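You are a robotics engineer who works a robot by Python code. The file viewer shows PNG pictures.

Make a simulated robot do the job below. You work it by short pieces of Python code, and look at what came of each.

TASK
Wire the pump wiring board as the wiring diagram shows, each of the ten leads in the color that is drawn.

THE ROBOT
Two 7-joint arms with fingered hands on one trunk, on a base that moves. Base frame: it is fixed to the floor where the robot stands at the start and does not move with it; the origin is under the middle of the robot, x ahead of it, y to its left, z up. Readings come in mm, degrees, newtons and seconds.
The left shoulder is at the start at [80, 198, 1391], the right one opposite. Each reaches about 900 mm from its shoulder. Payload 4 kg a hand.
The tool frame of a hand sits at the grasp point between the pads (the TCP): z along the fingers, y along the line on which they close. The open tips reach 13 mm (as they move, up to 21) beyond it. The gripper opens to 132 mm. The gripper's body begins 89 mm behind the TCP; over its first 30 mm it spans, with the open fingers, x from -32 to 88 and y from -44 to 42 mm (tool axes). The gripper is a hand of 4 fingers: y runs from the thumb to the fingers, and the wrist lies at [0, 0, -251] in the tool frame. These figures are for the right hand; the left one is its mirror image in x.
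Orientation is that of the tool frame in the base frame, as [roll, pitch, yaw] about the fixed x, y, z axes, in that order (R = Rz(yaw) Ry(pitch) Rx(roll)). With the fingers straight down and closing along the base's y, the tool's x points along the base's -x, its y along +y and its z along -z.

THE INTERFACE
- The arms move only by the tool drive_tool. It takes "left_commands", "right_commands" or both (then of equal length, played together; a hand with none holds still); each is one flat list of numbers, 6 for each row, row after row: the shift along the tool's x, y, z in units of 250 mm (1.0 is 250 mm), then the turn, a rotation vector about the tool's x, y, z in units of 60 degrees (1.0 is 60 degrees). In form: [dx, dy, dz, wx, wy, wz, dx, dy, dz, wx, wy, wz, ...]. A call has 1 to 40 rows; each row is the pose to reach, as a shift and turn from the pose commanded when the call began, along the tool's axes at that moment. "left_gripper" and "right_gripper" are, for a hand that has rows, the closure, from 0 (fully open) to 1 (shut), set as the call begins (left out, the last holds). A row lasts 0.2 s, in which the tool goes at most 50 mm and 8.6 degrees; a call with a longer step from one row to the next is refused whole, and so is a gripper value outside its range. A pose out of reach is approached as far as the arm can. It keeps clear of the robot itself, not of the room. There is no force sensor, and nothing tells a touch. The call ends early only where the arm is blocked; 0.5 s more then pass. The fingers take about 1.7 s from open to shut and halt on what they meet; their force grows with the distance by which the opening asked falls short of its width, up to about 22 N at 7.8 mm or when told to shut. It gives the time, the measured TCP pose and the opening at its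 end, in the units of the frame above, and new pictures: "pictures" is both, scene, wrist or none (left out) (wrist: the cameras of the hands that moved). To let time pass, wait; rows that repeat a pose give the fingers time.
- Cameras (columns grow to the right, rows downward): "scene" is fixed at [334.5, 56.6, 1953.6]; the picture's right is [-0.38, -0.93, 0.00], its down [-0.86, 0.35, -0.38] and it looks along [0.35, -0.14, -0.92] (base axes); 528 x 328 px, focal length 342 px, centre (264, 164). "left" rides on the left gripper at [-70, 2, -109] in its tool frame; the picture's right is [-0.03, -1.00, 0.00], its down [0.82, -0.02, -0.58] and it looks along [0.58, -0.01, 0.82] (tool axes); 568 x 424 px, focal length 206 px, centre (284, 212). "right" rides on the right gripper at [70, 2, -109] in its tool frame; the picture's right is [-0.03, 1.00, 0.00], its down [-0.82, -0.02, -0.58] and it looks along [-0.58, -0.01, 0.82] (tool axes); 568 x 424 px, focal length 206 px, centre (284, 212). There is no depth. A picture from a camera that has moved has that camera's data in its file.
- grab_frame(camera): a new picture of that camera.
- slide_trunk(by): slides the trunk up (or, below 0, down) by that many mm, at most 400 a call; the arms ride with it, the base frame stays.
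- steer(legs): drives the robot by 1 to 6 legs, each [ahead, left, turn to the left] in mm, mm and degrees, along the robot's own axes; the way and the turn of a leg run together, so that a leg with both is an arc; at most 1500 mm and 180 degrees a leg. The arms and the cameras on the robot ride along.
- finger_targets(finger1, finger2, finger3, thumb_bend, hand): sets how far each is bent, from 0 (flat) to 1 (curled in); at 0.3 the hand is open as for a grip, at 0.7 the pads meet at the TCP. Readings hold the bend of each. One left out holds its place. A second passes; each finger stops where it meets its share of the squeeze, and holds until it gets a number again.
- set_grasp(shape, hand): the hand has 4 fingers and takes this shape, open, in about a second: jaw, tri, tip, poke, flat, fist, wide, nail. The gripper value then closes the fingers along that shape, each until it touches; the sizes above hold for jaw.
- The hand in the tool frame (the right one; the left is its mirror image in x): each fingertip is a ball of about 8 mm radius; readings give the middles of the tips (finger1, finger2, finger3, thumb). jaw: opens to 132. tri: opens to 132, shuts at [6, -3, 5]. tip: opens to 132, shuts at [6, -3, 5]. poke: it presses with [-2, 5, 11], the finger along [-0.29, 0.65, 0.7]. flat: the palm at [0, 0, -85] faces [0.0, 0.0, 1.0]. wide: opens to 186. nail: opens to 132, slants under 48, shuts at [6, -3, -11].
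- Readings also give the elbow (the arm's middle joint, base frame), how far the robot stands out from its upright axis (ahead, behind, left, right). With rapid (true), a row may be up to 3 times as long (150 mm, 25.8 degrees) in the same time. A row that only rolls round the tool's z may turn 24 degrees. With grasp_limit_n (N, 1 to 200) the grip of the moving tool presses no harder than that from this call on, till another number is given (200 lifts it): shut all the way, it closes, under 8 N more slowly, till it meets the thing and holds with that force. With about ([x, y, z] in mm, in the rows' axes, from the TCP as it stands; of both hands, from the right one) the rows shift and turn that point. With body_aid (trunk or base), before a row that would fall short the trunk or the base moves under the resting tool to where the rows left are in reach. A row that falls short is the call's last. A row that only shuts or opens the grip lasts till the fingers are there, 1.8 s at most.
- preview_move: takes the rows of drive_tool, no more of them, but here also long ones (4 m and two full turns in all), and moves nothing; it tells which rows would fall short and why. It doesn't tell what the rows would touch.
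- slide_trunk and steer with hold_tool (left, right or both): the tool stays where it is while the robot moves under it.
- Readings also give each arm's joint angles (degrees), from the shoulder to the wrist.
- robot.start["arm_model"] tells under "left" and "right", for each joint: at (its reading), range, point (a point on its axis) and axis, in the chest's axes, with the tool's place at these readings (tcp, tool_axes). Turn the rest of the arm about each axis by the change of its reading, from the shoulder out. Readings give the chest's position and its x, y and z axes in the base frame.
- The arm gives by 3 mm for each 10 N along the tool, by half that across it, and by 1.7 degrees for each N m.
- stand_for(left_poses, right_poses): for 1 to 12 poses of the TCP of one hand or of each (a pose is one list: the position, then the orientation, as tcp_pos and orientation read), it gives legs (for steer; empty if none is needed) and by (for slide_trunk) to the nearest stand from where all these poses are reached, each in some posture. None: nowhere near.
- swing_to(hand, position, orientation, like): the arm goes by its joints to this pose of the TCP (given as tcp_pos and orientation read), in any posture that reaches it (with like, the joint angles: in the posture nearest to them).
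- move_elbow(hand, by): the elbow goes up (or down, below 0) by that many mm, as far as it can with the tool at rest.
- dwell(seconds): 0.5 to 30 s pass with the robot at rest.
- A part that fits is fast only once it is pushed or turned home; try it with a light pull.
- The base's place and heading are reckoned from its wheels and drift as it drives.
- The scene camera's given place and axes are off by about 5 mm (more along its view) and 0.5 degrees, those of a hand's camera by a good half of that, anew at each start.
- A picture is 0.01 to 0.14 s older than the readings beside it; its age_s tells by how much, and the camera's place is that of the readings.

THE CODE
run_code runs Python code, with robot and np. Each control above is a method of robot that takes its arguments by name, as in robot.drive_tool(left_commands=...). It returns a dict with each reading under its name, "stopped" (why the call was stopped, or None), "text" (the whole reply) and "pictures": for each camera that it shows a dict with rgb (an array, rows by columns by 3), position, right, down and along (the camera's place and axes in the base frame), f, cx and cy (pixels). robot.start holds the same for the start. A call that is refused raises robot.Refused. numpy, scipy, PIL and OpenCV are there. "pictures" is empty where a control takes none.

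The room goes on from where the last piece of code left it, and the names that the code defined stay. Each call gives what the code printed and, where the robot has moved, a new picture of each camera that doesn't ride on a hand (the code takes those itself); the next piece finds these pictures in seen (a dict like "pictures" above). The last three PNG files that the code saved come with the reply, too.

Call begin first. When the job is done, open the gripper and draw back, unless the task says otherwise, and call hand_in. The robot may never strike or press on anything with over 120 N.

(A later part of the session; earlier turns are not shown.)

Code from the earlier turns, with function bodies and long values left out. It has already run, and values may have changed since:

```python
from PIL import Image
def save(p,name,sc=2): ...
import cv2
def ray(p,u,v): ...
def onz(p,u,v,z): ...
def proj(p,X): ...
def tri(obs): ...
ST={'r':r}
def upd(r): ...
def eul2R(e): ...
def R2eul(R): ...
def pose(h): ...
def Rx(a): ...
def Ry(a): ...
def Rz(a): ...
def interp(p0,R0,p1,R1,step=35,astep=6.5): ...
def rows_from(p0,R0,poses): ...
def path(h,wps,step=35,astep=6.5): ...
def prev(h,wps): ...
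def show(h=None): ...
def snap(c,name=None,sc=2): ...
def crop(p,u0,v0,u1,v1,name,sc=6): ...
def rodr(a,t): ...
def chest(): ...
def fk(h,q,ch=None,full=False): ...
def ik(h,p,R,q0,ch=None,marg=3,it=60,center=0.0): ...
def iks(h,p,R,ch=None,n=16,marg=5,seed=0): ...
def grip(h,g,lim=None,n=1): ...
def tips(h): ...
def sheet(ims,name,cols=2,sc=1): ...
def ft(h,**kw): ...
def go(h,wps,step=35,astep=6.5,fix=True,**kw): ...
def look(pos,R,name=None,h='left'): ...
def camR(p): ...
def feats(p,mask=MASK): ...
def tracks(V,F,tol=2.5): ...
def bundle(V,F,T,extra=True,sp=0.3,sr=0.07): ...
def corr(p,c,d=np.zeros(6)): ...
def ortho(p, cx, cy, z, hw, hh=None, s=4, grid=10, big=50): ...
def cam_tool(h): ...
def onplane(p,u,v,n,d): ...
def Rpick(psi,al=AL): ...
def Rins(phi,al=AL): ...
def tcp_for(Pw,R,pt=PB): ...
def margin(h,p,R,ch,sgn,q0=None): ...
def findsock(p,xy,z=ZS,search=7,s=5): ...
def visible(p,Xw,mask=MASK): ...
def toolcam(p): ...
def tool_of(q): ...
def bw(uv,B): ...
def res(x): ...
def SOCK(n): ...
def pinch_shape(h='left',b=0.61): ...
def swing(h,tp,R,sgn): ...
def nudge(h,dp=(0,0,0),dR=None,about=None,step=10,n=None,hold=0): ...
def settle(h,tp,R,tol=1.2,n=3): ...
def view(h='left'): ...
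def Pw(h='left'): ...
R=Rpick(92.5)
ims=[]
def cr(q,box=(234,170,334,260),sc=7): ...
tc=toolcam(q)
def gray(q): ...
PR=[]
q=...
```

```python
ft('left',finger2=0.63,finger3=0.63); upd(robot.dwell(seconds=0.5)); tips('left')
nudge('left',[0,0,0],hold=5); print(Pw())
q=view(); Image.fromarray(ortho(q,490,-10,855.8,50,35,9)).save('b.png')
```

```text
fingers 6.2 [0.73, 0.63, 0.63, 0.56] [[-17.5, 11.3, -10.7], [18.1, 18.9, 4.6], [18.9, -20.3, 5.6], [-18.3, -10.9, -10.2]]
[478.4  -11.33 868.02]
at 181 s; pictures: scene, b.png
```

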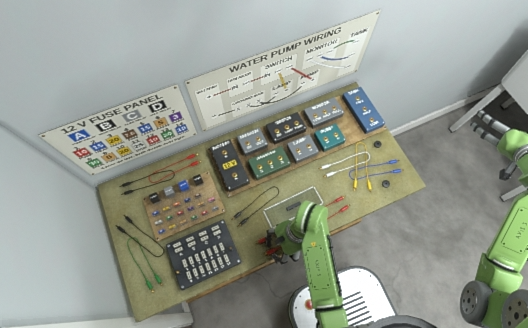

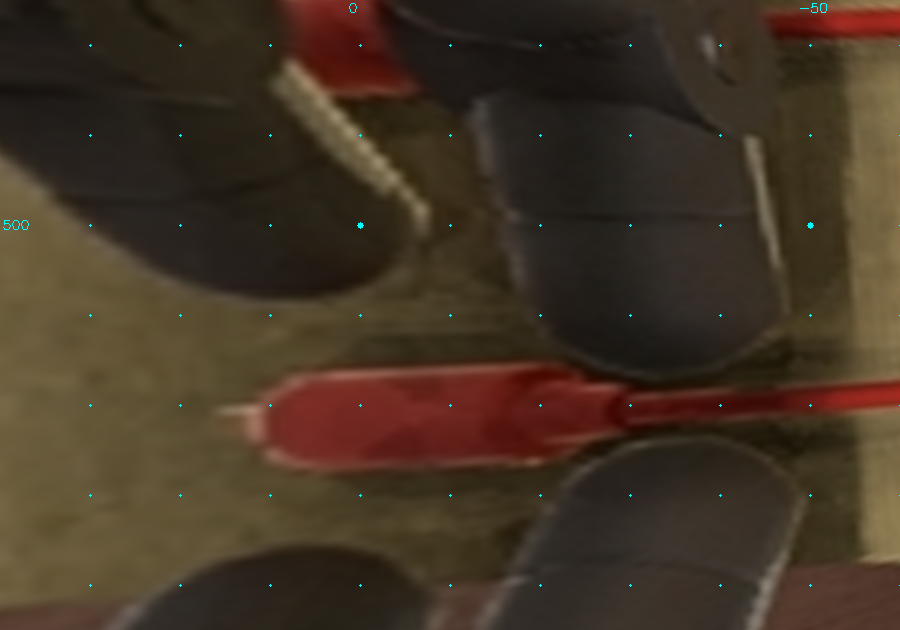

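```python
nudge('left',[-0.7,0.5,-11.5],step=5,hold=2); print(Pw())
ims=[cr(view())]
r=ft('left',finger2=0.70,finger3=0.70); tips('left'); upd(robot.dwell(seconds=0.7)); tips('left'); print(Pw())
ims.append(cr(view()))
nudge('left',[0,0,20],step=6,hold=1); tips('left')
q=view(); ims.append(cr(q))
upd(robot.dwell(seconds=3)); tips('left')
q=view(); ims.append(cr(q))
sheet(ims,'a.png',2)
```

```text
[478.66 -11.23 860.29]
fingers 6.3 [0.73, 0.67, 0.66, 0.56] [[-17.5, 11.3, -10.7], [17.9, 12.1, 6.6], [17.8, -12.6, 7.3], [-18.3, -10.9, -10.2]]
fingers 6.3 [0.73, 0.67, 0.67, 0.56] [[-17.5, 11.3, -10.7], [17.9, 12.1, 6.6], [17.2, -10.1, 7.6], [-18.3, -10.9, -10.2]]
[478.93 -10.73 861.02]
fingers 6.3 [0.73, 0.69, 0.68, 0.56] [[-17.5, 11.3, -10.7], [18.4, 10.4, 7.1], [18.3, -9.2, 7.5], [-18.3, -10.9, -10.2]]
fingers 6.3 [0.73, 0.69, 0.68, 0.56] [[-17.5, 11.3, -10.7], [18.4, 10.4, 7.1], [18.3, -9.2, 7.5], [-18.3, -10.9, -10.2]]
at 189 s; pictures: scene, a.png
```

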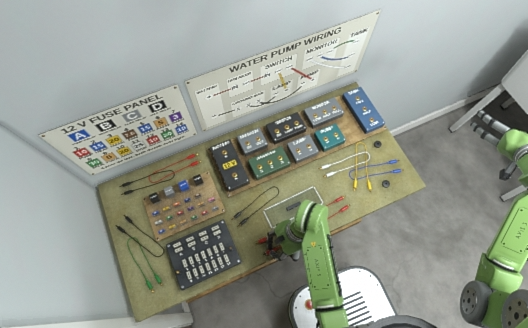

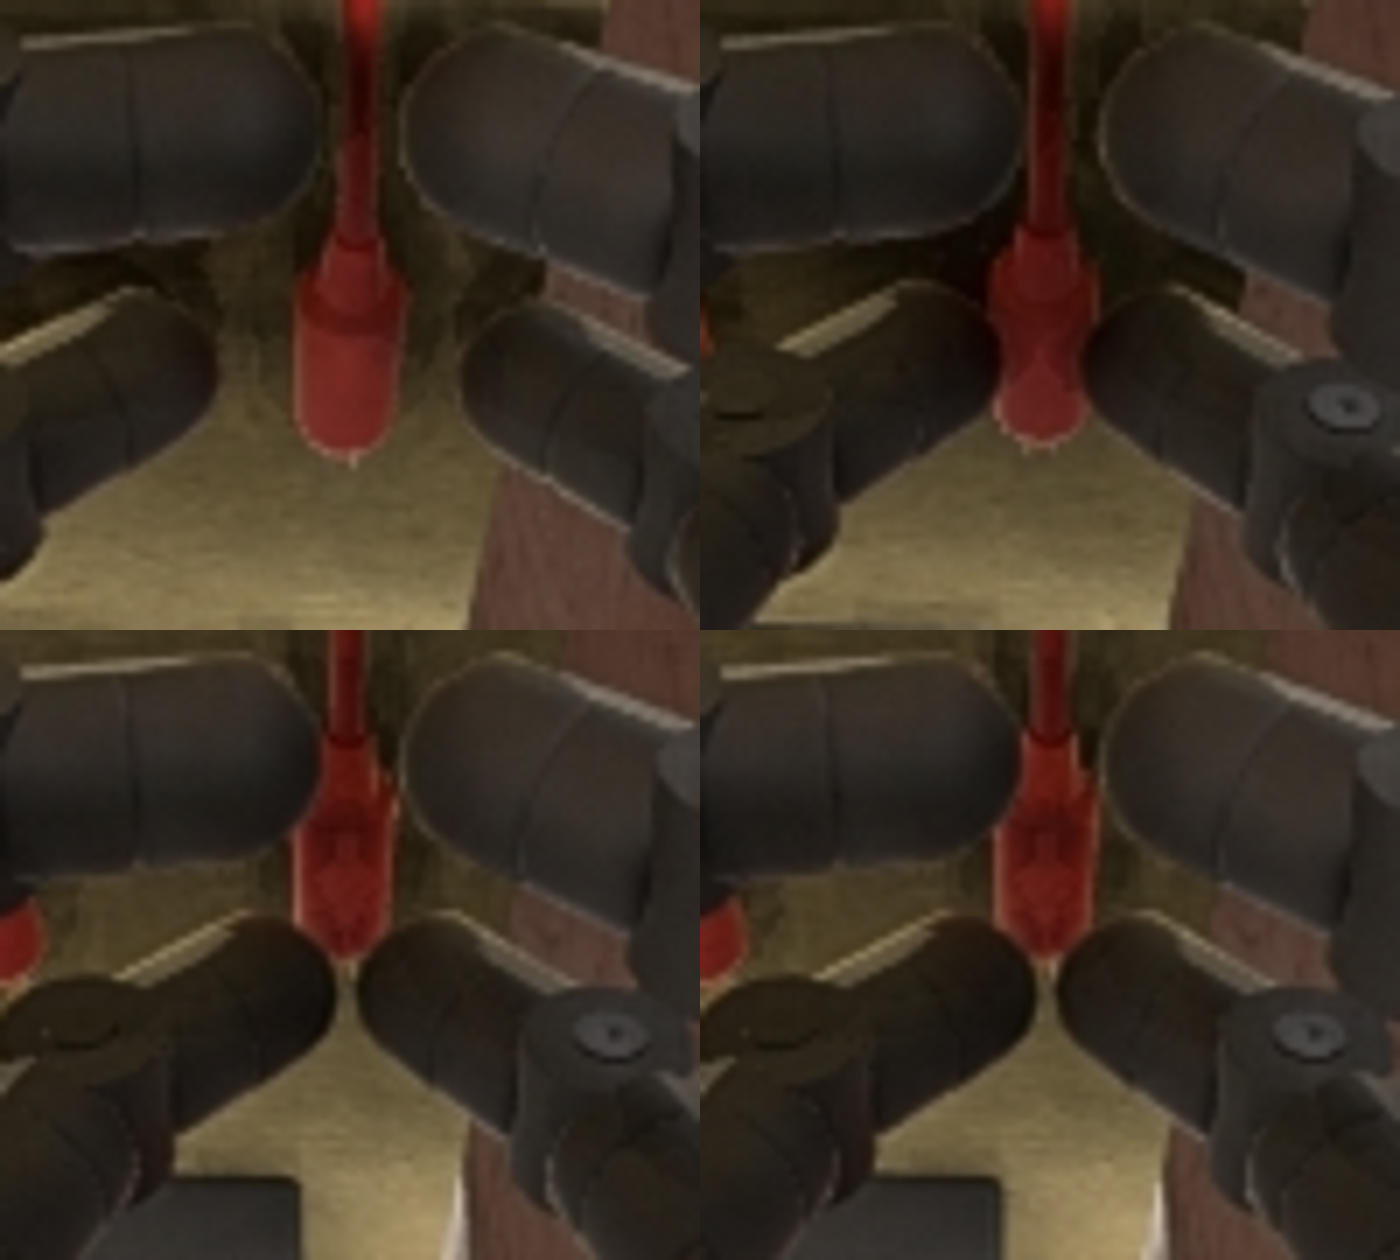

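```python
ft('left',finger2=0.63,finger3=0.63); upd(robot.dwell(seconds=0.5)); tips('left')
upd(robot.drive_tool(left_commands=[0.]*6,grasp_limit_n=5))
nudge('left',[0,0,-21],step=6,hold=2); print(Pw())
ims=[cr(view())]
for b in [0.66,0.675,0.685]:
    r=ft('left',finger2=b,finger3=b); tips('left'); print(Pw())
ims.append(cr(view()))
nudge('left',[0,0,21],step=4,hold=1); tips('left')
q=view(); ims.append(cr(q))
upd(robot.dwell(seconds=3)); tips('left')
q=view(); ims.append(cr(q))
sheet(ims,'a.png',2)
```

```text
fingers 6.2 [0.73, 0.63, 0.63, 0.56] [[-17.5, 11.3, -10.7], [17.5, 18.7, 4.6], [18.3, -19.7, 6.5], [-18.3, -10.9, -10.2]]
[479.28  -9.23 859.45]
fingers 6.4 [0.73, 0.64, 0.63, 0.56] [[-17.5, 11.3, -10.7], [18.3, 19.4, 4.9], [17.8, -20.1, 4.9], [-18.3, -10.9, -10.2]]
[480.22  -9.53 859.65]
fingers 6.3 [0.73, 0.64, 0.63, 0.56] [[-17.5, 11.3, -10.7], [18.3, 19.4, 4.9], [17.9, -19.2, 4.6], [-18.3, -10.9, -10.2]]
[480.3   -9.54 859.65]
fingers 6.4 [0.73, 0.64, 0.63, 0.56] [[-17.5, 11.3, -10.7], [18.3, 19.4, 4.9], [17.9, -19.2, 4.6], [-18.3, -10.9, -10.2]]
[480.33  -9.53 859.55]
fingers 6.4 [0.73, 0.64, 0.64, 0.56] [[-17.5, 11.3, -10.7], [17.5, 17.9, 5.2], [17.5, -17.9, 5.3], [-18.3, -10.9, -10.2]]
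fingers 6.4 [0.73, 0.64, 0.64, 0.56] [[-17.5, 11.3, -10.7], [17.5, 17.9, 5.2], [17.5, -17.9, 5.3], [-18.3, -10.9, -10.2]]
at 199 s; pictures: scene, a.png
```

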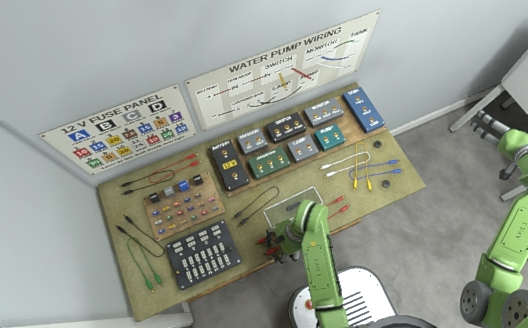

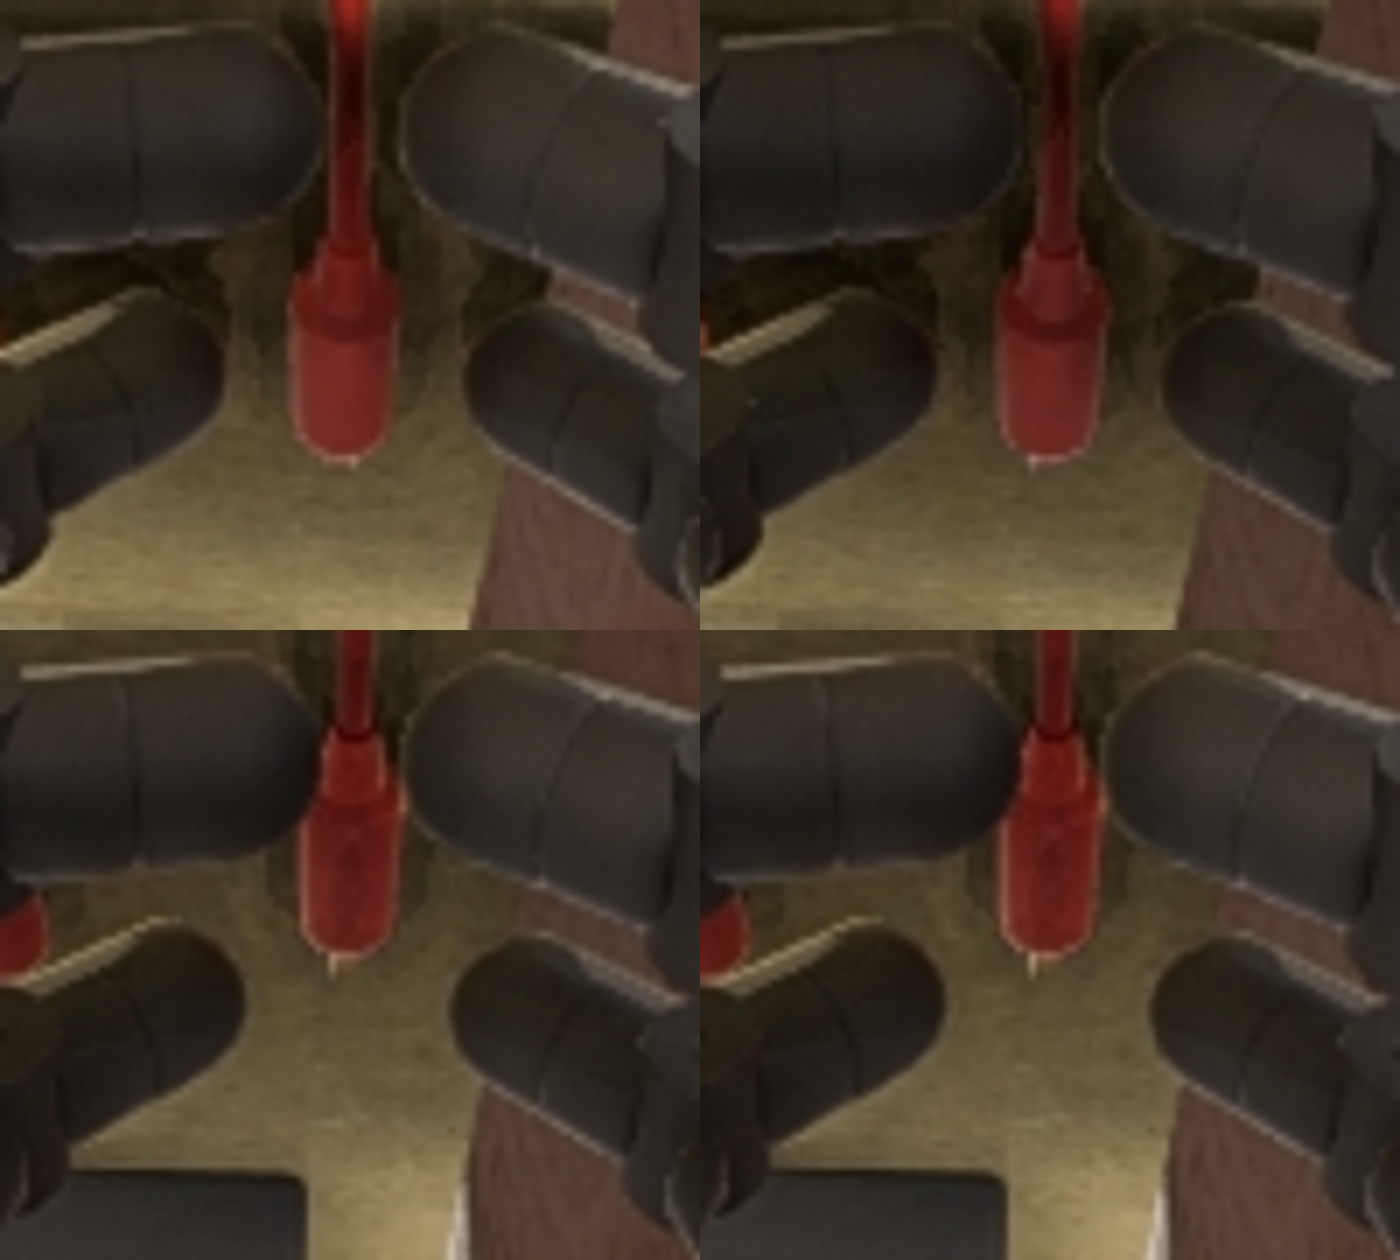

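```python
ft('left',finger2=0.655,finger3=0.655); upd(robot.dwell(seconds=0.5)); tips('left')
upd(robot.drive_tool(left_commands=[0.]*6,grasp_limit_n=8))
nudge('left',[-0.5,0,-19.3],step=6,hold=2); print(Pw())
ims=[cr(view())]
for b in [0.685,0.685]:
    r=ft('left',finger2=b,finger3=b); tips('left'); print(Pw())
ims.append(cr(view()))
nudge('left',[0,0,19.3],step=4,hold=1); tips('left')
q=view(); ims.append(cr(q))
upd(robot.dwell(seconds=3)); tips('left')
q=view(); ims.append(cr(q))
sheet(ims,'a.png',2)
```

```text
fingers 6.4 [0.73, 0.65, 0.65, 0.56] [[-17.5, 11.3, -10.7], [18.0, 15.5, 5.0], [17.5, -16.0, 4.6], [-18.3, -10.9, -10.2]]
[479.04 -10.73 858.65]
fingers 6.3 [0.73, 0.68, 0.67, 0.56] [[-17.5, 11.3, -10.7], [18.0, 11.9, 5.3], [17.5, -13.8, 4.5], [-18.3, -10.9, -10.2]]
[479.07 -11.03 858.79]
fingers 6.3 [0.73, 0.68, 0.68, 0.56] [[-17.5, 11.3, -10.7], [18.9, 11.8, 5.9], [17.6, -11.0, 6.5], [-18.3, -10.9, -10.2]]
[478.38 -10.83 861.02]
fingers 6.3 [0.73, 0.68, 0.69, 0.56] [[-17.5, 11.3, -10.7], [17.8, 11.0, 5.0], [18.3, -10.6, 4.7], [-18.3, -10.9, -10.2]]
fingers 6.3 [0.73, 0.68, 0.69, 0.56] [[-17.5, 11.3, -10.7], [17.8, 11.0, 5.0], [18.3, -10.6, 4.7], [-18.3, -10.9, -10.2]]
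at 208 s; pictures: scene, a.png
```

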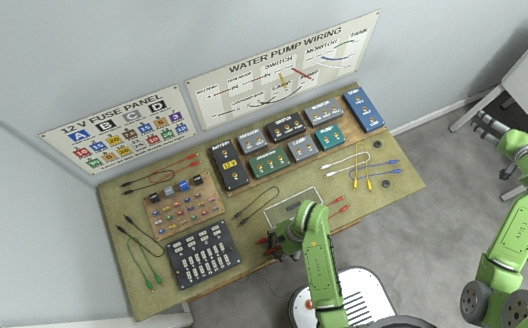

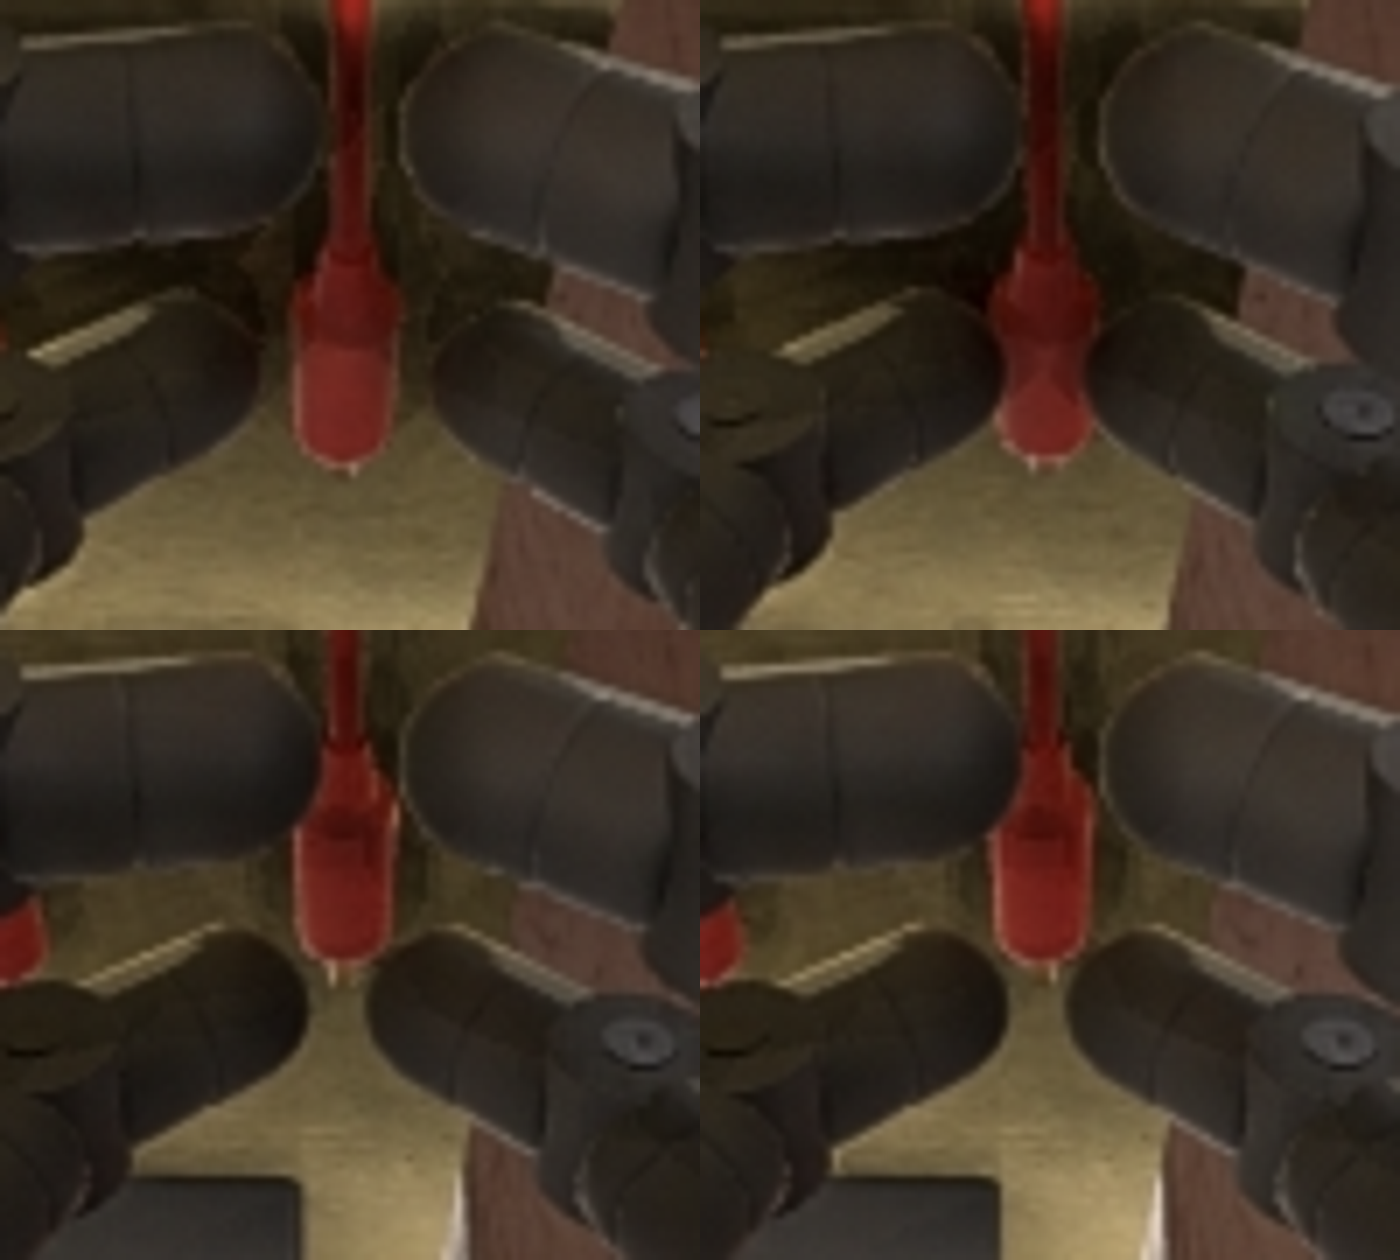

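```python
nudge('left',[0,0,15],step=8)
upd(robot.drive_tool(left_commands=[0.]*6,grasp_limit_n=200))
upd(robot.set_grasp(shape='nail',hand='left')); grip('left',0.84); upd(robot.dwell(seconds=0.7)); tips('left')
PN=np.array([18,0,-11.])
def Pn(h='left'):
    p,R=pose(h); return p+R@PN
R=Rpick(92.5,0); tp=tcp_for([479,-10.5,875],R,PN)
go('left',[(tp+[0,0,10],R),(tp,R)],step=15); settle('left',tp,R); print(Pn()); show('left')
q=view(); crop(q,184,140,384,280,'a.png',5); Image.fromarray(ortho(q,490,-10,855,50,35,9)).save('b.png')
```

```text
nail 20.6 [0.69, 0.7, 0.69, 0.53] [[-18.1, 19.1, -10.5], [17.8, 17.7, -10.9], [18.2, -17.7, -11.1], [-18.6, -19.0, -9.9]]
[479.28 -11.74 873.93]
left [480.1, -29.7, 862.9] [180.0, -0.1, 92.6] gap 20.6 J [5.4, -35.0, 43.8, 88.5, 40.8, -119.8, 38.2] elb [172.0, -54.4, 1114.0]
at 217 s; pictures: scene, a.png, b.png
```

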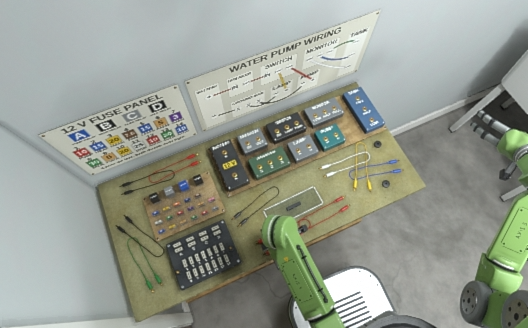

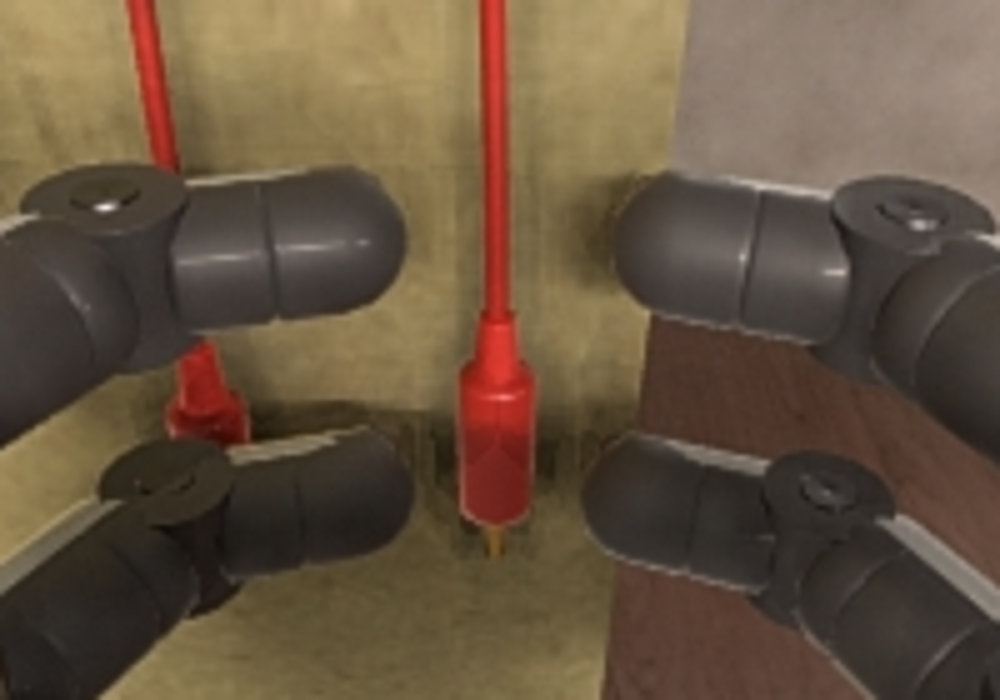

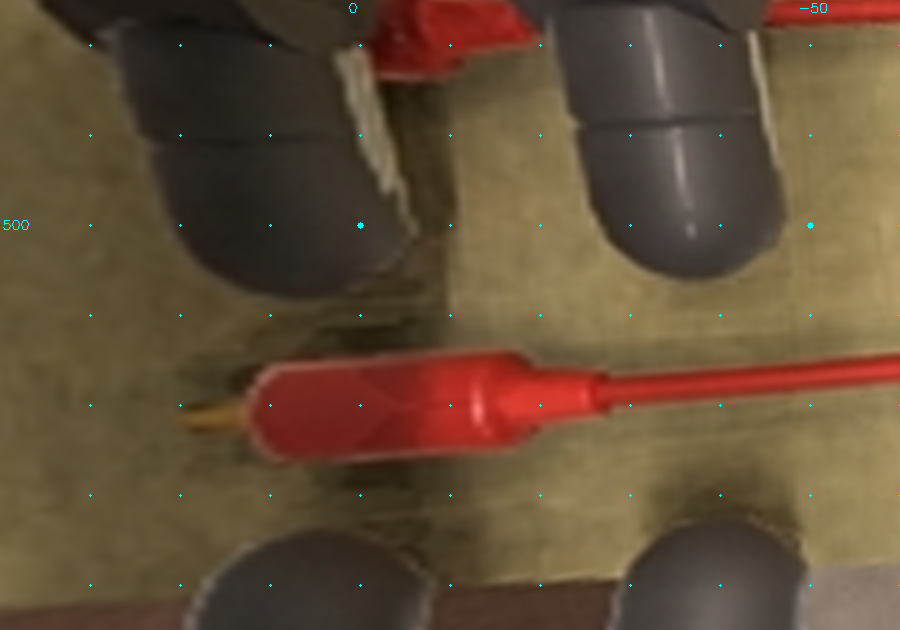

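```python
grip('left',0.86); tips('left')
def crn(q): return cr(q,(224,170,344,270),6)
nudge('left',np.array([479.3,-9.5,861])-Pn(),step=5,hold=1); print(Pn())
ims=[]
for i in range(5):
    nudge('left',[0,0,-1.2],hold=1); print(Pn(),ST['r']['left_orientation'])
ims.append(crn(view()))
grip('left',1.0,5); tips('left'); print(Pn())
ims.append(crn(view()))
nudge('left',[0,0,24],step=8,hold=1); tips('left')
q=view(); ims.append(crn(q))
upd(robot.dwell(seconds=3)); tips('left')
q=view(); ims.append(crn(q))
sheet(ims,'a.png',2)
```

```text
nail 18.0 [0.71, 0.7, 0.71, 0.55] [[-18.0, 16.1, -11.2], [17.6, 17.4, -11.4], [17.6, -16.5, -10.3], [-18.9, -17.3, -10.6]]
[480.01 -10.26 862.76]
[480.7   -9.46 862.36] [179.7, -0.2, 92.7]
[480.5   -9.16 862.36] [179.7, -0.2, 92.7]
[481.1   -9.18 862.49] [179.4, -0.3, 92.5]
[482.68  -8.21 861.82] [179.1, -0.4, 92.7]
[482.36  -8.43 861.35] [179.0, -0.5, 92.7]
nail 0.0 [0.75, 0.73, 0.73, 0.63] [[-17.9, 5.7, -8.8], [18.7, 12.2, -11.9], [17.7, -10.1, -10.4], [-18.7, -5.9, -9.1]]
[480.81  -8.4  861.12]
nail 0.0 [0.75, 0.73, 0.74, 0.63] [[-17.9, 5.2, -9.2], [17.6, 12.2, -11.7], [18.1, -9.2, -11.3], [-18.7, -5.9, -9.1]]
nail 0.0 [0.75, 0.75, 0.76, 0.63] [[-17.9, 5.2, -9.2], [18.0, 8.9, -12.7], [17.3, -5.8, -12.0], [-18.7, -5.9, -9.1]]
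at 228 s; pictures: scene, a.png
```

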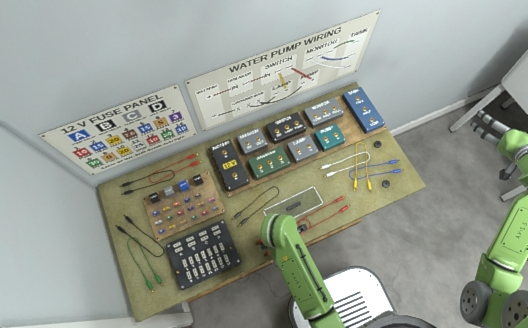

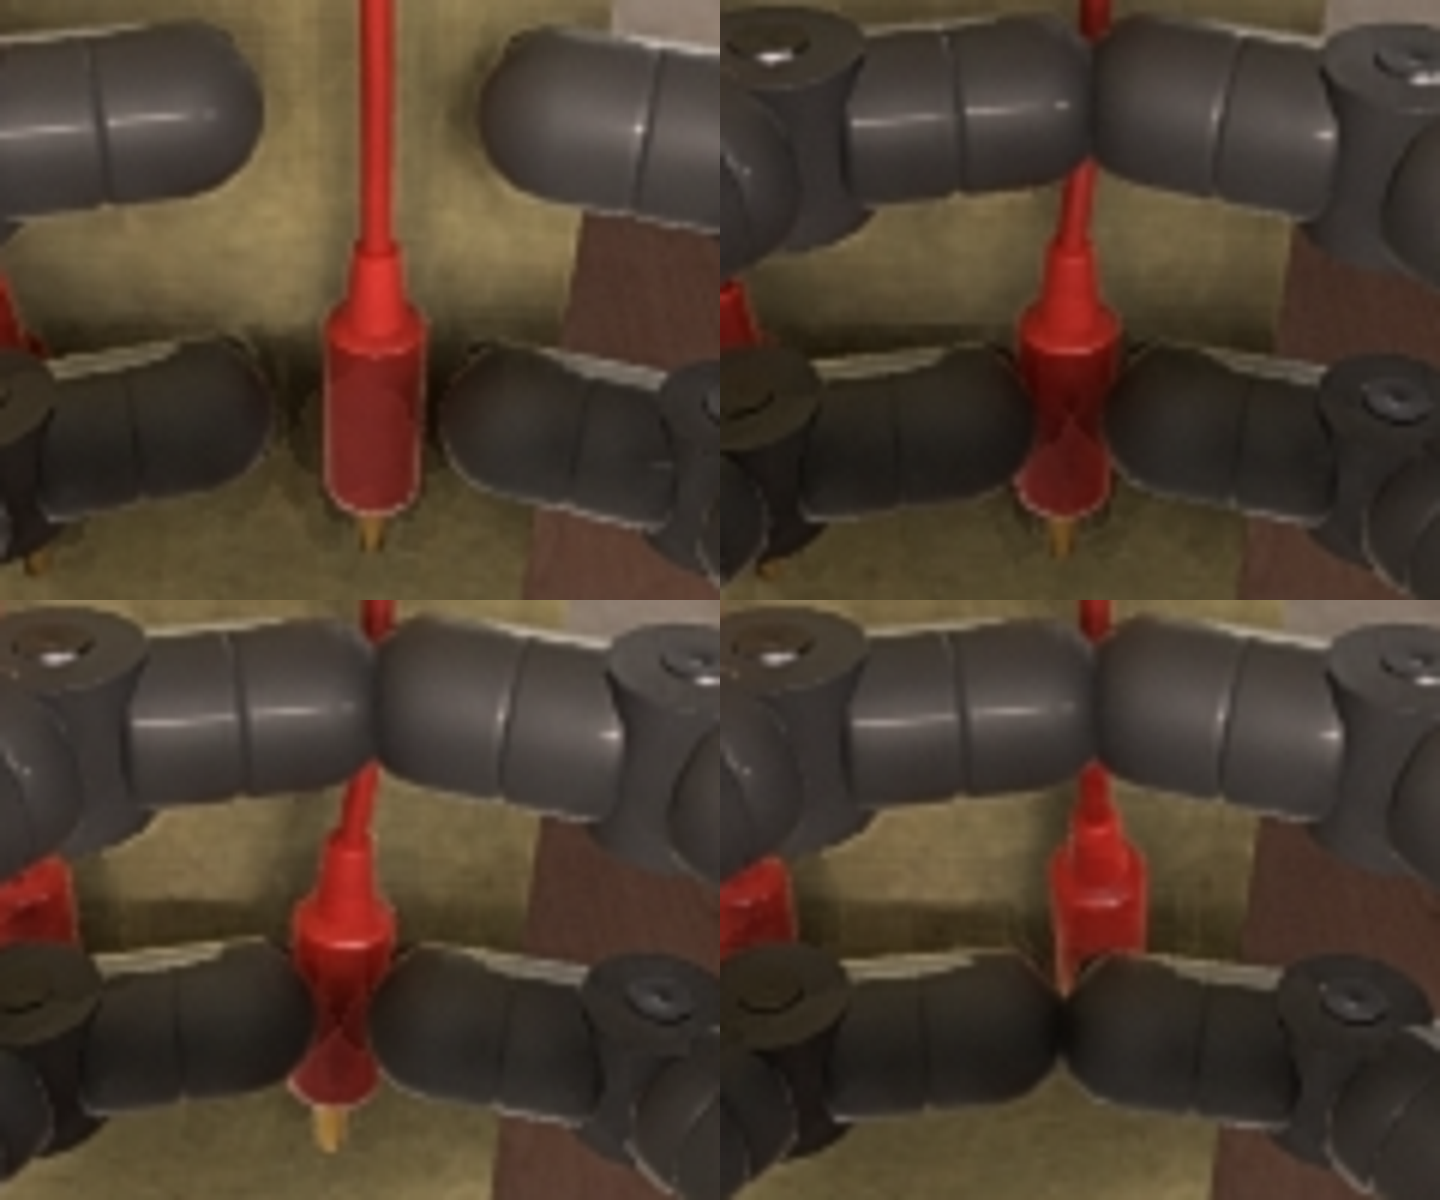

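```python
nudge('left',[5,-10,40],step=8,hold=1); tips('left'); print(Pn())
q=view(); save(q,'a.png')
crop(snap('scene'),230,190,370,280,'b.png',7)
```

```text
nail 0.0 [0.75, 0.75, 0.76, 0.63] [[-17.9, 5.2, -9.2], [18.0, 8.9, -12.7], [17.3, -5.8, -12.0], [-19.5, -7.3, -9.5]]
[486.43 -19.   919.37]
at 230 s; pictures: scene, a.png, b.png
```

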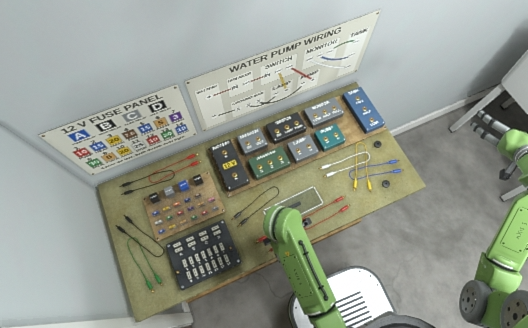

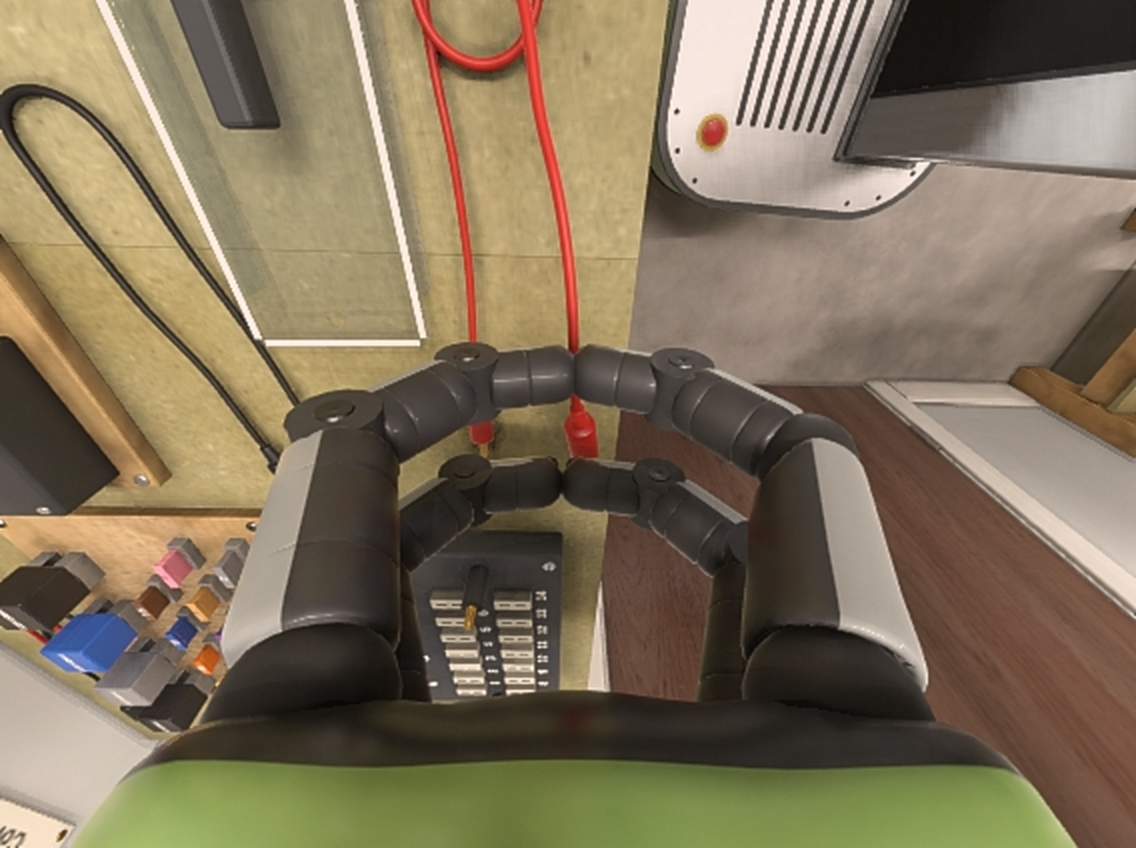

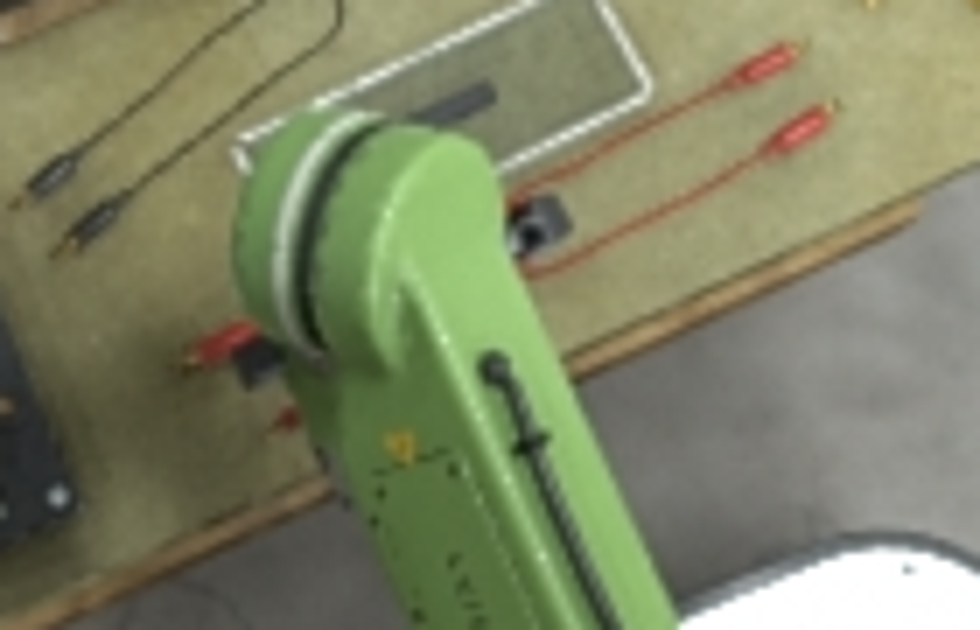

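```python
ft('left',finger2=0.6,finger3=0.6); upd(robot.dwell(seconds=1.5)); tips('left')
q=view(); tc=toolcam(q)
def cylpts(c,a,r,n=24):
    a=np.array(a,float); u=np.cross(a,[0,1,0.01]); u/=np.linalg.norm(u); v=np.cross(a,u); t=np.linspace(0,2*np.pi,n)
    return c+r*(np.outer(np.cos(t),u)+np.outer(np.sin(t),v))
BOX=(234,170,334,260)
def gridcrop(q,box=BOX,sc=10):
    im=cr(q,box,sc).copy()
    for u in range((box[0]//10+1)*10,box[2],10):
        cv2.putText(im,str(u),((u-box[0])*sc-14,12),0,0.45,(0,255,255),1)
        for v in range((box[1]//10+1)*10,box[3],10): cv2.circle(im,((u-box[0])*sc,(v-box[1])*sc),2,(0,255,255),-1)
    for v in range((box[1]//10+1)*10,box[3],10): cv2.putText(im,str(v),(2,(v-box[1])*sc+4),0,0.45,(0,255,255),1)
    return im
Image.fromarray(gridcrop(q)).save('a.png')
```

```text
fingers 0.0 [0.75, 0.72, 0.71, 0.63] [[-17.9, 5.2, -9.2], [17.5, 11.0, -6.5], [17.9, -11.2, -5.2], [-19.5, -7.3, -9.5]]
at 233 s; pictures: scene, a.png
```

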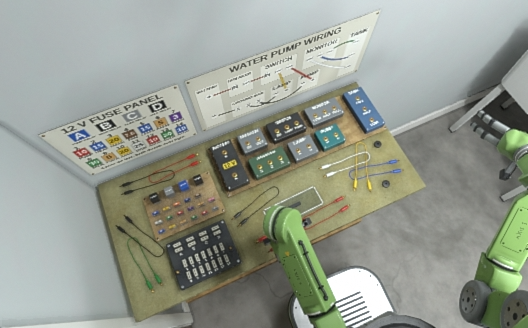

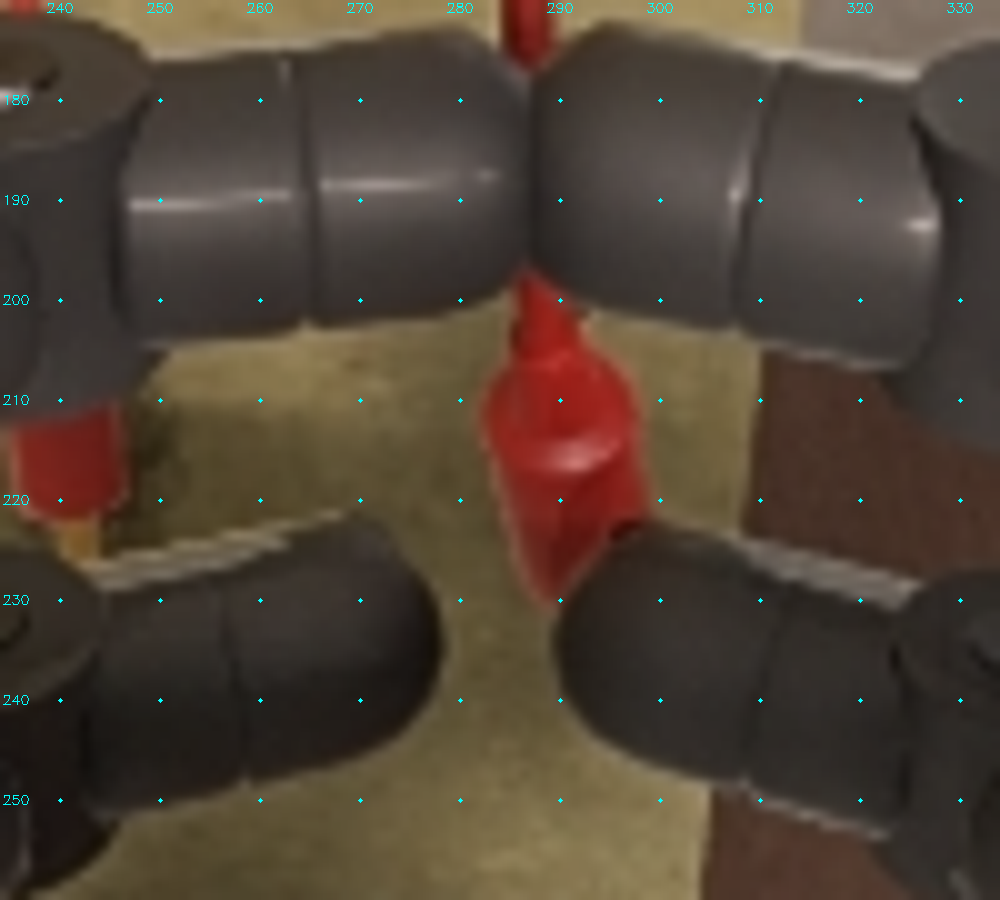

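```python
for i in range(3):
    ft('left',finger2=0.6,finger3=0.6); tips('left')
q=view(); tc=toolcam(q)
Image.fromarray(gridcrop(q)).save('a.png')
```

```text
fingers 0.0 [0.75, 0.69, 0.69, 0.63] [[-17.9, 5.2, -9.2], [18.3, 14.0, -3.0], [17.9, -15.0, -2.8], [-19.5, -7.3, -9.5]]
fingers 0.0 [0.75, 0.65, 0.65, 0.63] [[-17.9, 5.2, -9.2], [17.4, 18.1, 0.6], [18.5, -18.9, 1.4], [-19.5, -7.3, -9.5]]
fingers 0.0 [0.76, 0.61, 0.61, 0.92] [[-18.2, 3.2, -10.2], [17.8, 22.4, 3.9], [18.0, -23.7, 5.7], [-19.3, -4.5, -9.5]]
at 237 s; pictures: scene, a.png
```

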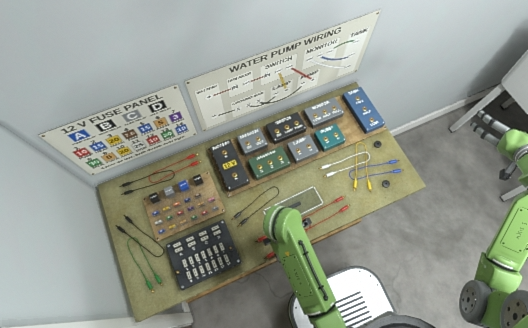

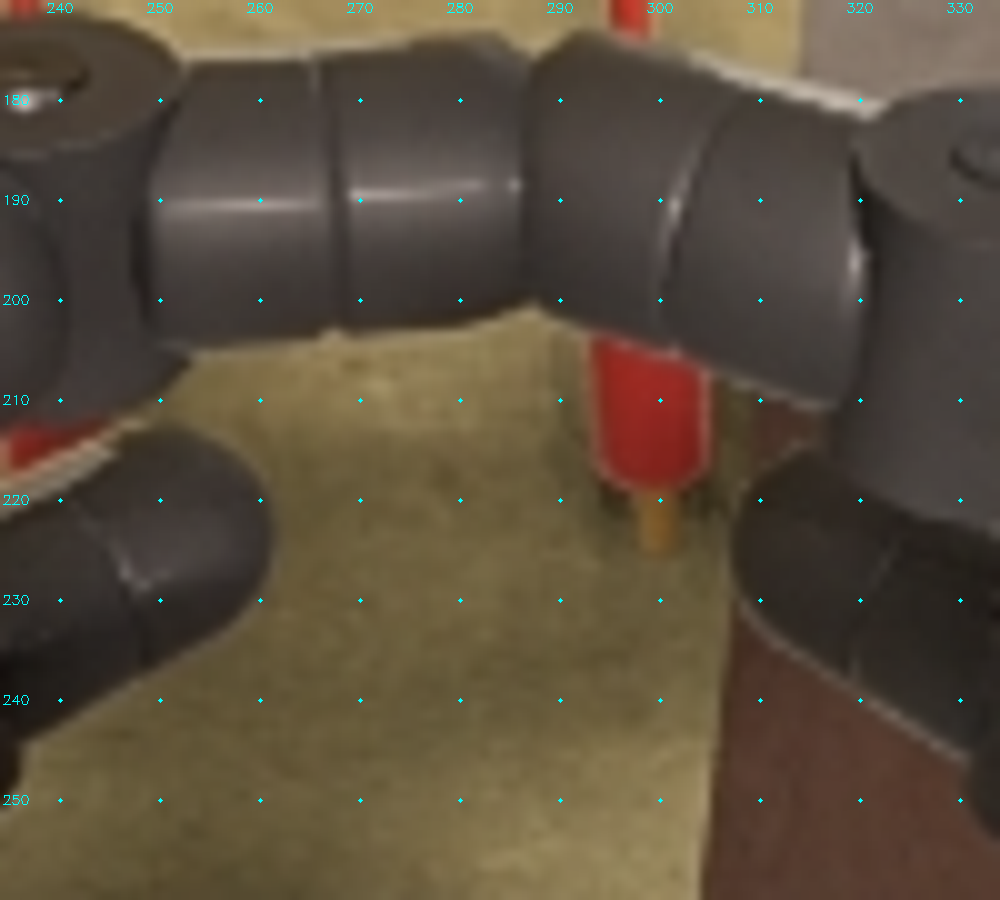

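```python
upd(robot.drive_tool(left_commands=[0.]*6,grasp_limit_n=200))
upd(robot.set_grasp(shape='jaw',hand='left')); upd(robot.dwell(seconds=0.5))
R=Rpick(100,-20); w=[(tcp_for([550,30,930],R,PN),R)]; print(prev('left',w)); go('left',w)
upd(robot.dwell(seconds=0.5)); q=view(); save(q,'a.png'); Image.fromarray(ortho(q,560,0,855,100,115,5)).save('b.png'); show('left')
```

```text
every row is in reach
left fingertips at the last pose, as now bent (base frame): [[629.0, 5.0, 928.0], [623.0, 38.0, 916.0], [477.0, 12.0, 915.0], [482.0, -21.0, 928.0]]
left [551.3, 8.8, 926.1] [-179.9, 19.8, 100.2] gap 131.8 J [24.4, -23.6, 56.2, 70.2, 71.1, -135.9, 42.3] elb [256.4, -31.4, 1130.9]
at 241 s; pictures: scene, a.png, b.png
```

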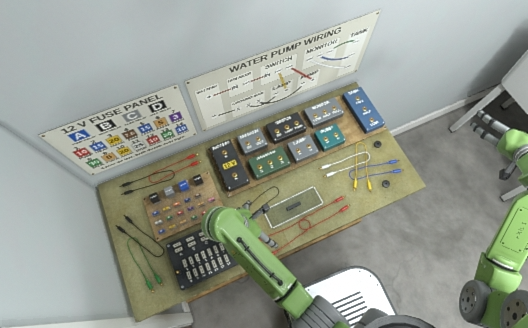

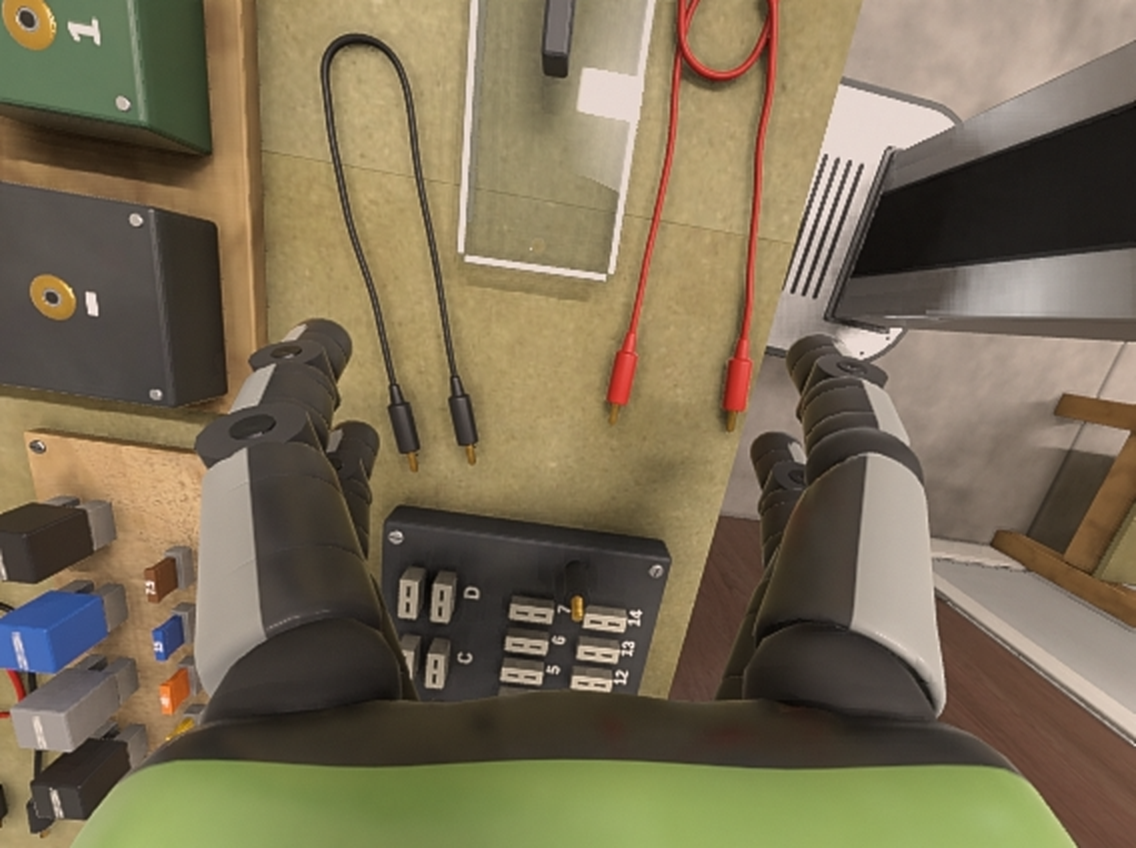

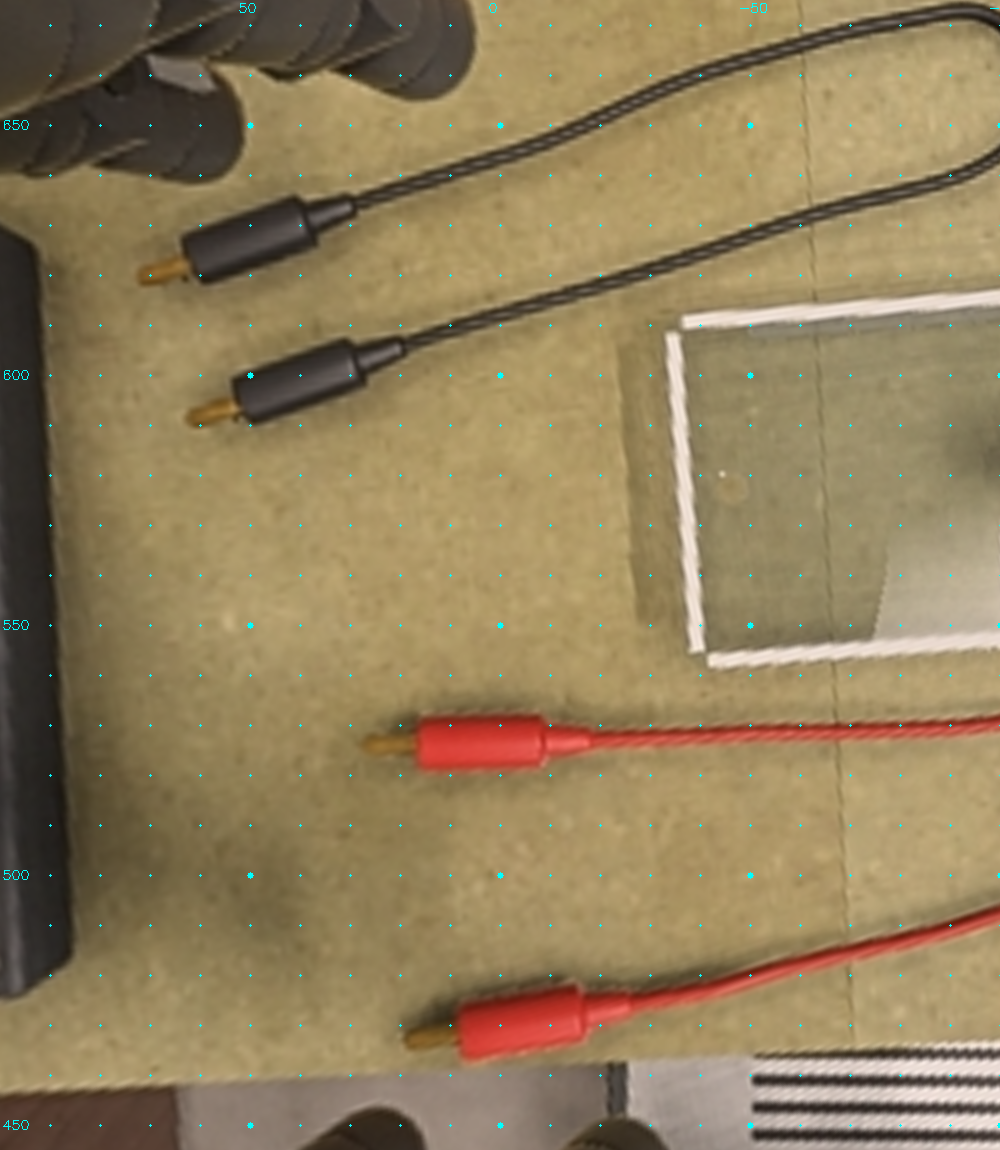

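```python
upd(robot.set_grasp(shape='nail',hand='left')); grip('left',0.85); upd(robot.dwell(seconds=0.7)); tips('left')
R=Rpick(91,0); tp=tcp_for([526.5,6,870],R,PN)
go('left',[(tp+[0,0,25],R),(tp,R)],step=15); settle('left',tp,R); print(Pn()); show('left')
ims=[crn(view())]
nudge('left',np.array([526.3,6,862])-Pn(),step=5,hold=1); print(Pn())
for i in range(5):
    nudge('left',[0,0,-1.3],hold=1); print(Pn(),ST['r']['left_orientation'])
ims.append(crn(view()))
sheet(ims,'a.png',2)
```

```text
nail 20.0 [0.7, 0.7, 0.7, 0.54] [[-19.1, 18.5, -11.2], [18.6, 17.8, -11.5], [18.0, -18.2, -10.9], [-18.4, -18.3, -10.9]]
[526.03   6.12 869.07]
left [526.4, -11.9, 858.1] [179.9, 0.1, 91.1] gap 20.1 J [8.0, -25.6, 43.9, 78.9, 41.2, -120.1, 34.3] elb [226.2, -51.9, 1108.7]
[527.62   6.63 863.34]
[528.23   6.03 861.54] [179.9, 0.2, 91.1]
[527.63   6.32 860.67] [179.9, 0.1, 91.1]
[526.83   7.22 859.27] [179.9, 0.1, 91.1]
[527.93   7.42 858.07] [179.9, 0.1, 91.1]
[527.92   8.32 857.47] [179.8, 0.1, 91.1]
at 250 s; pictures: scene, a.png
```

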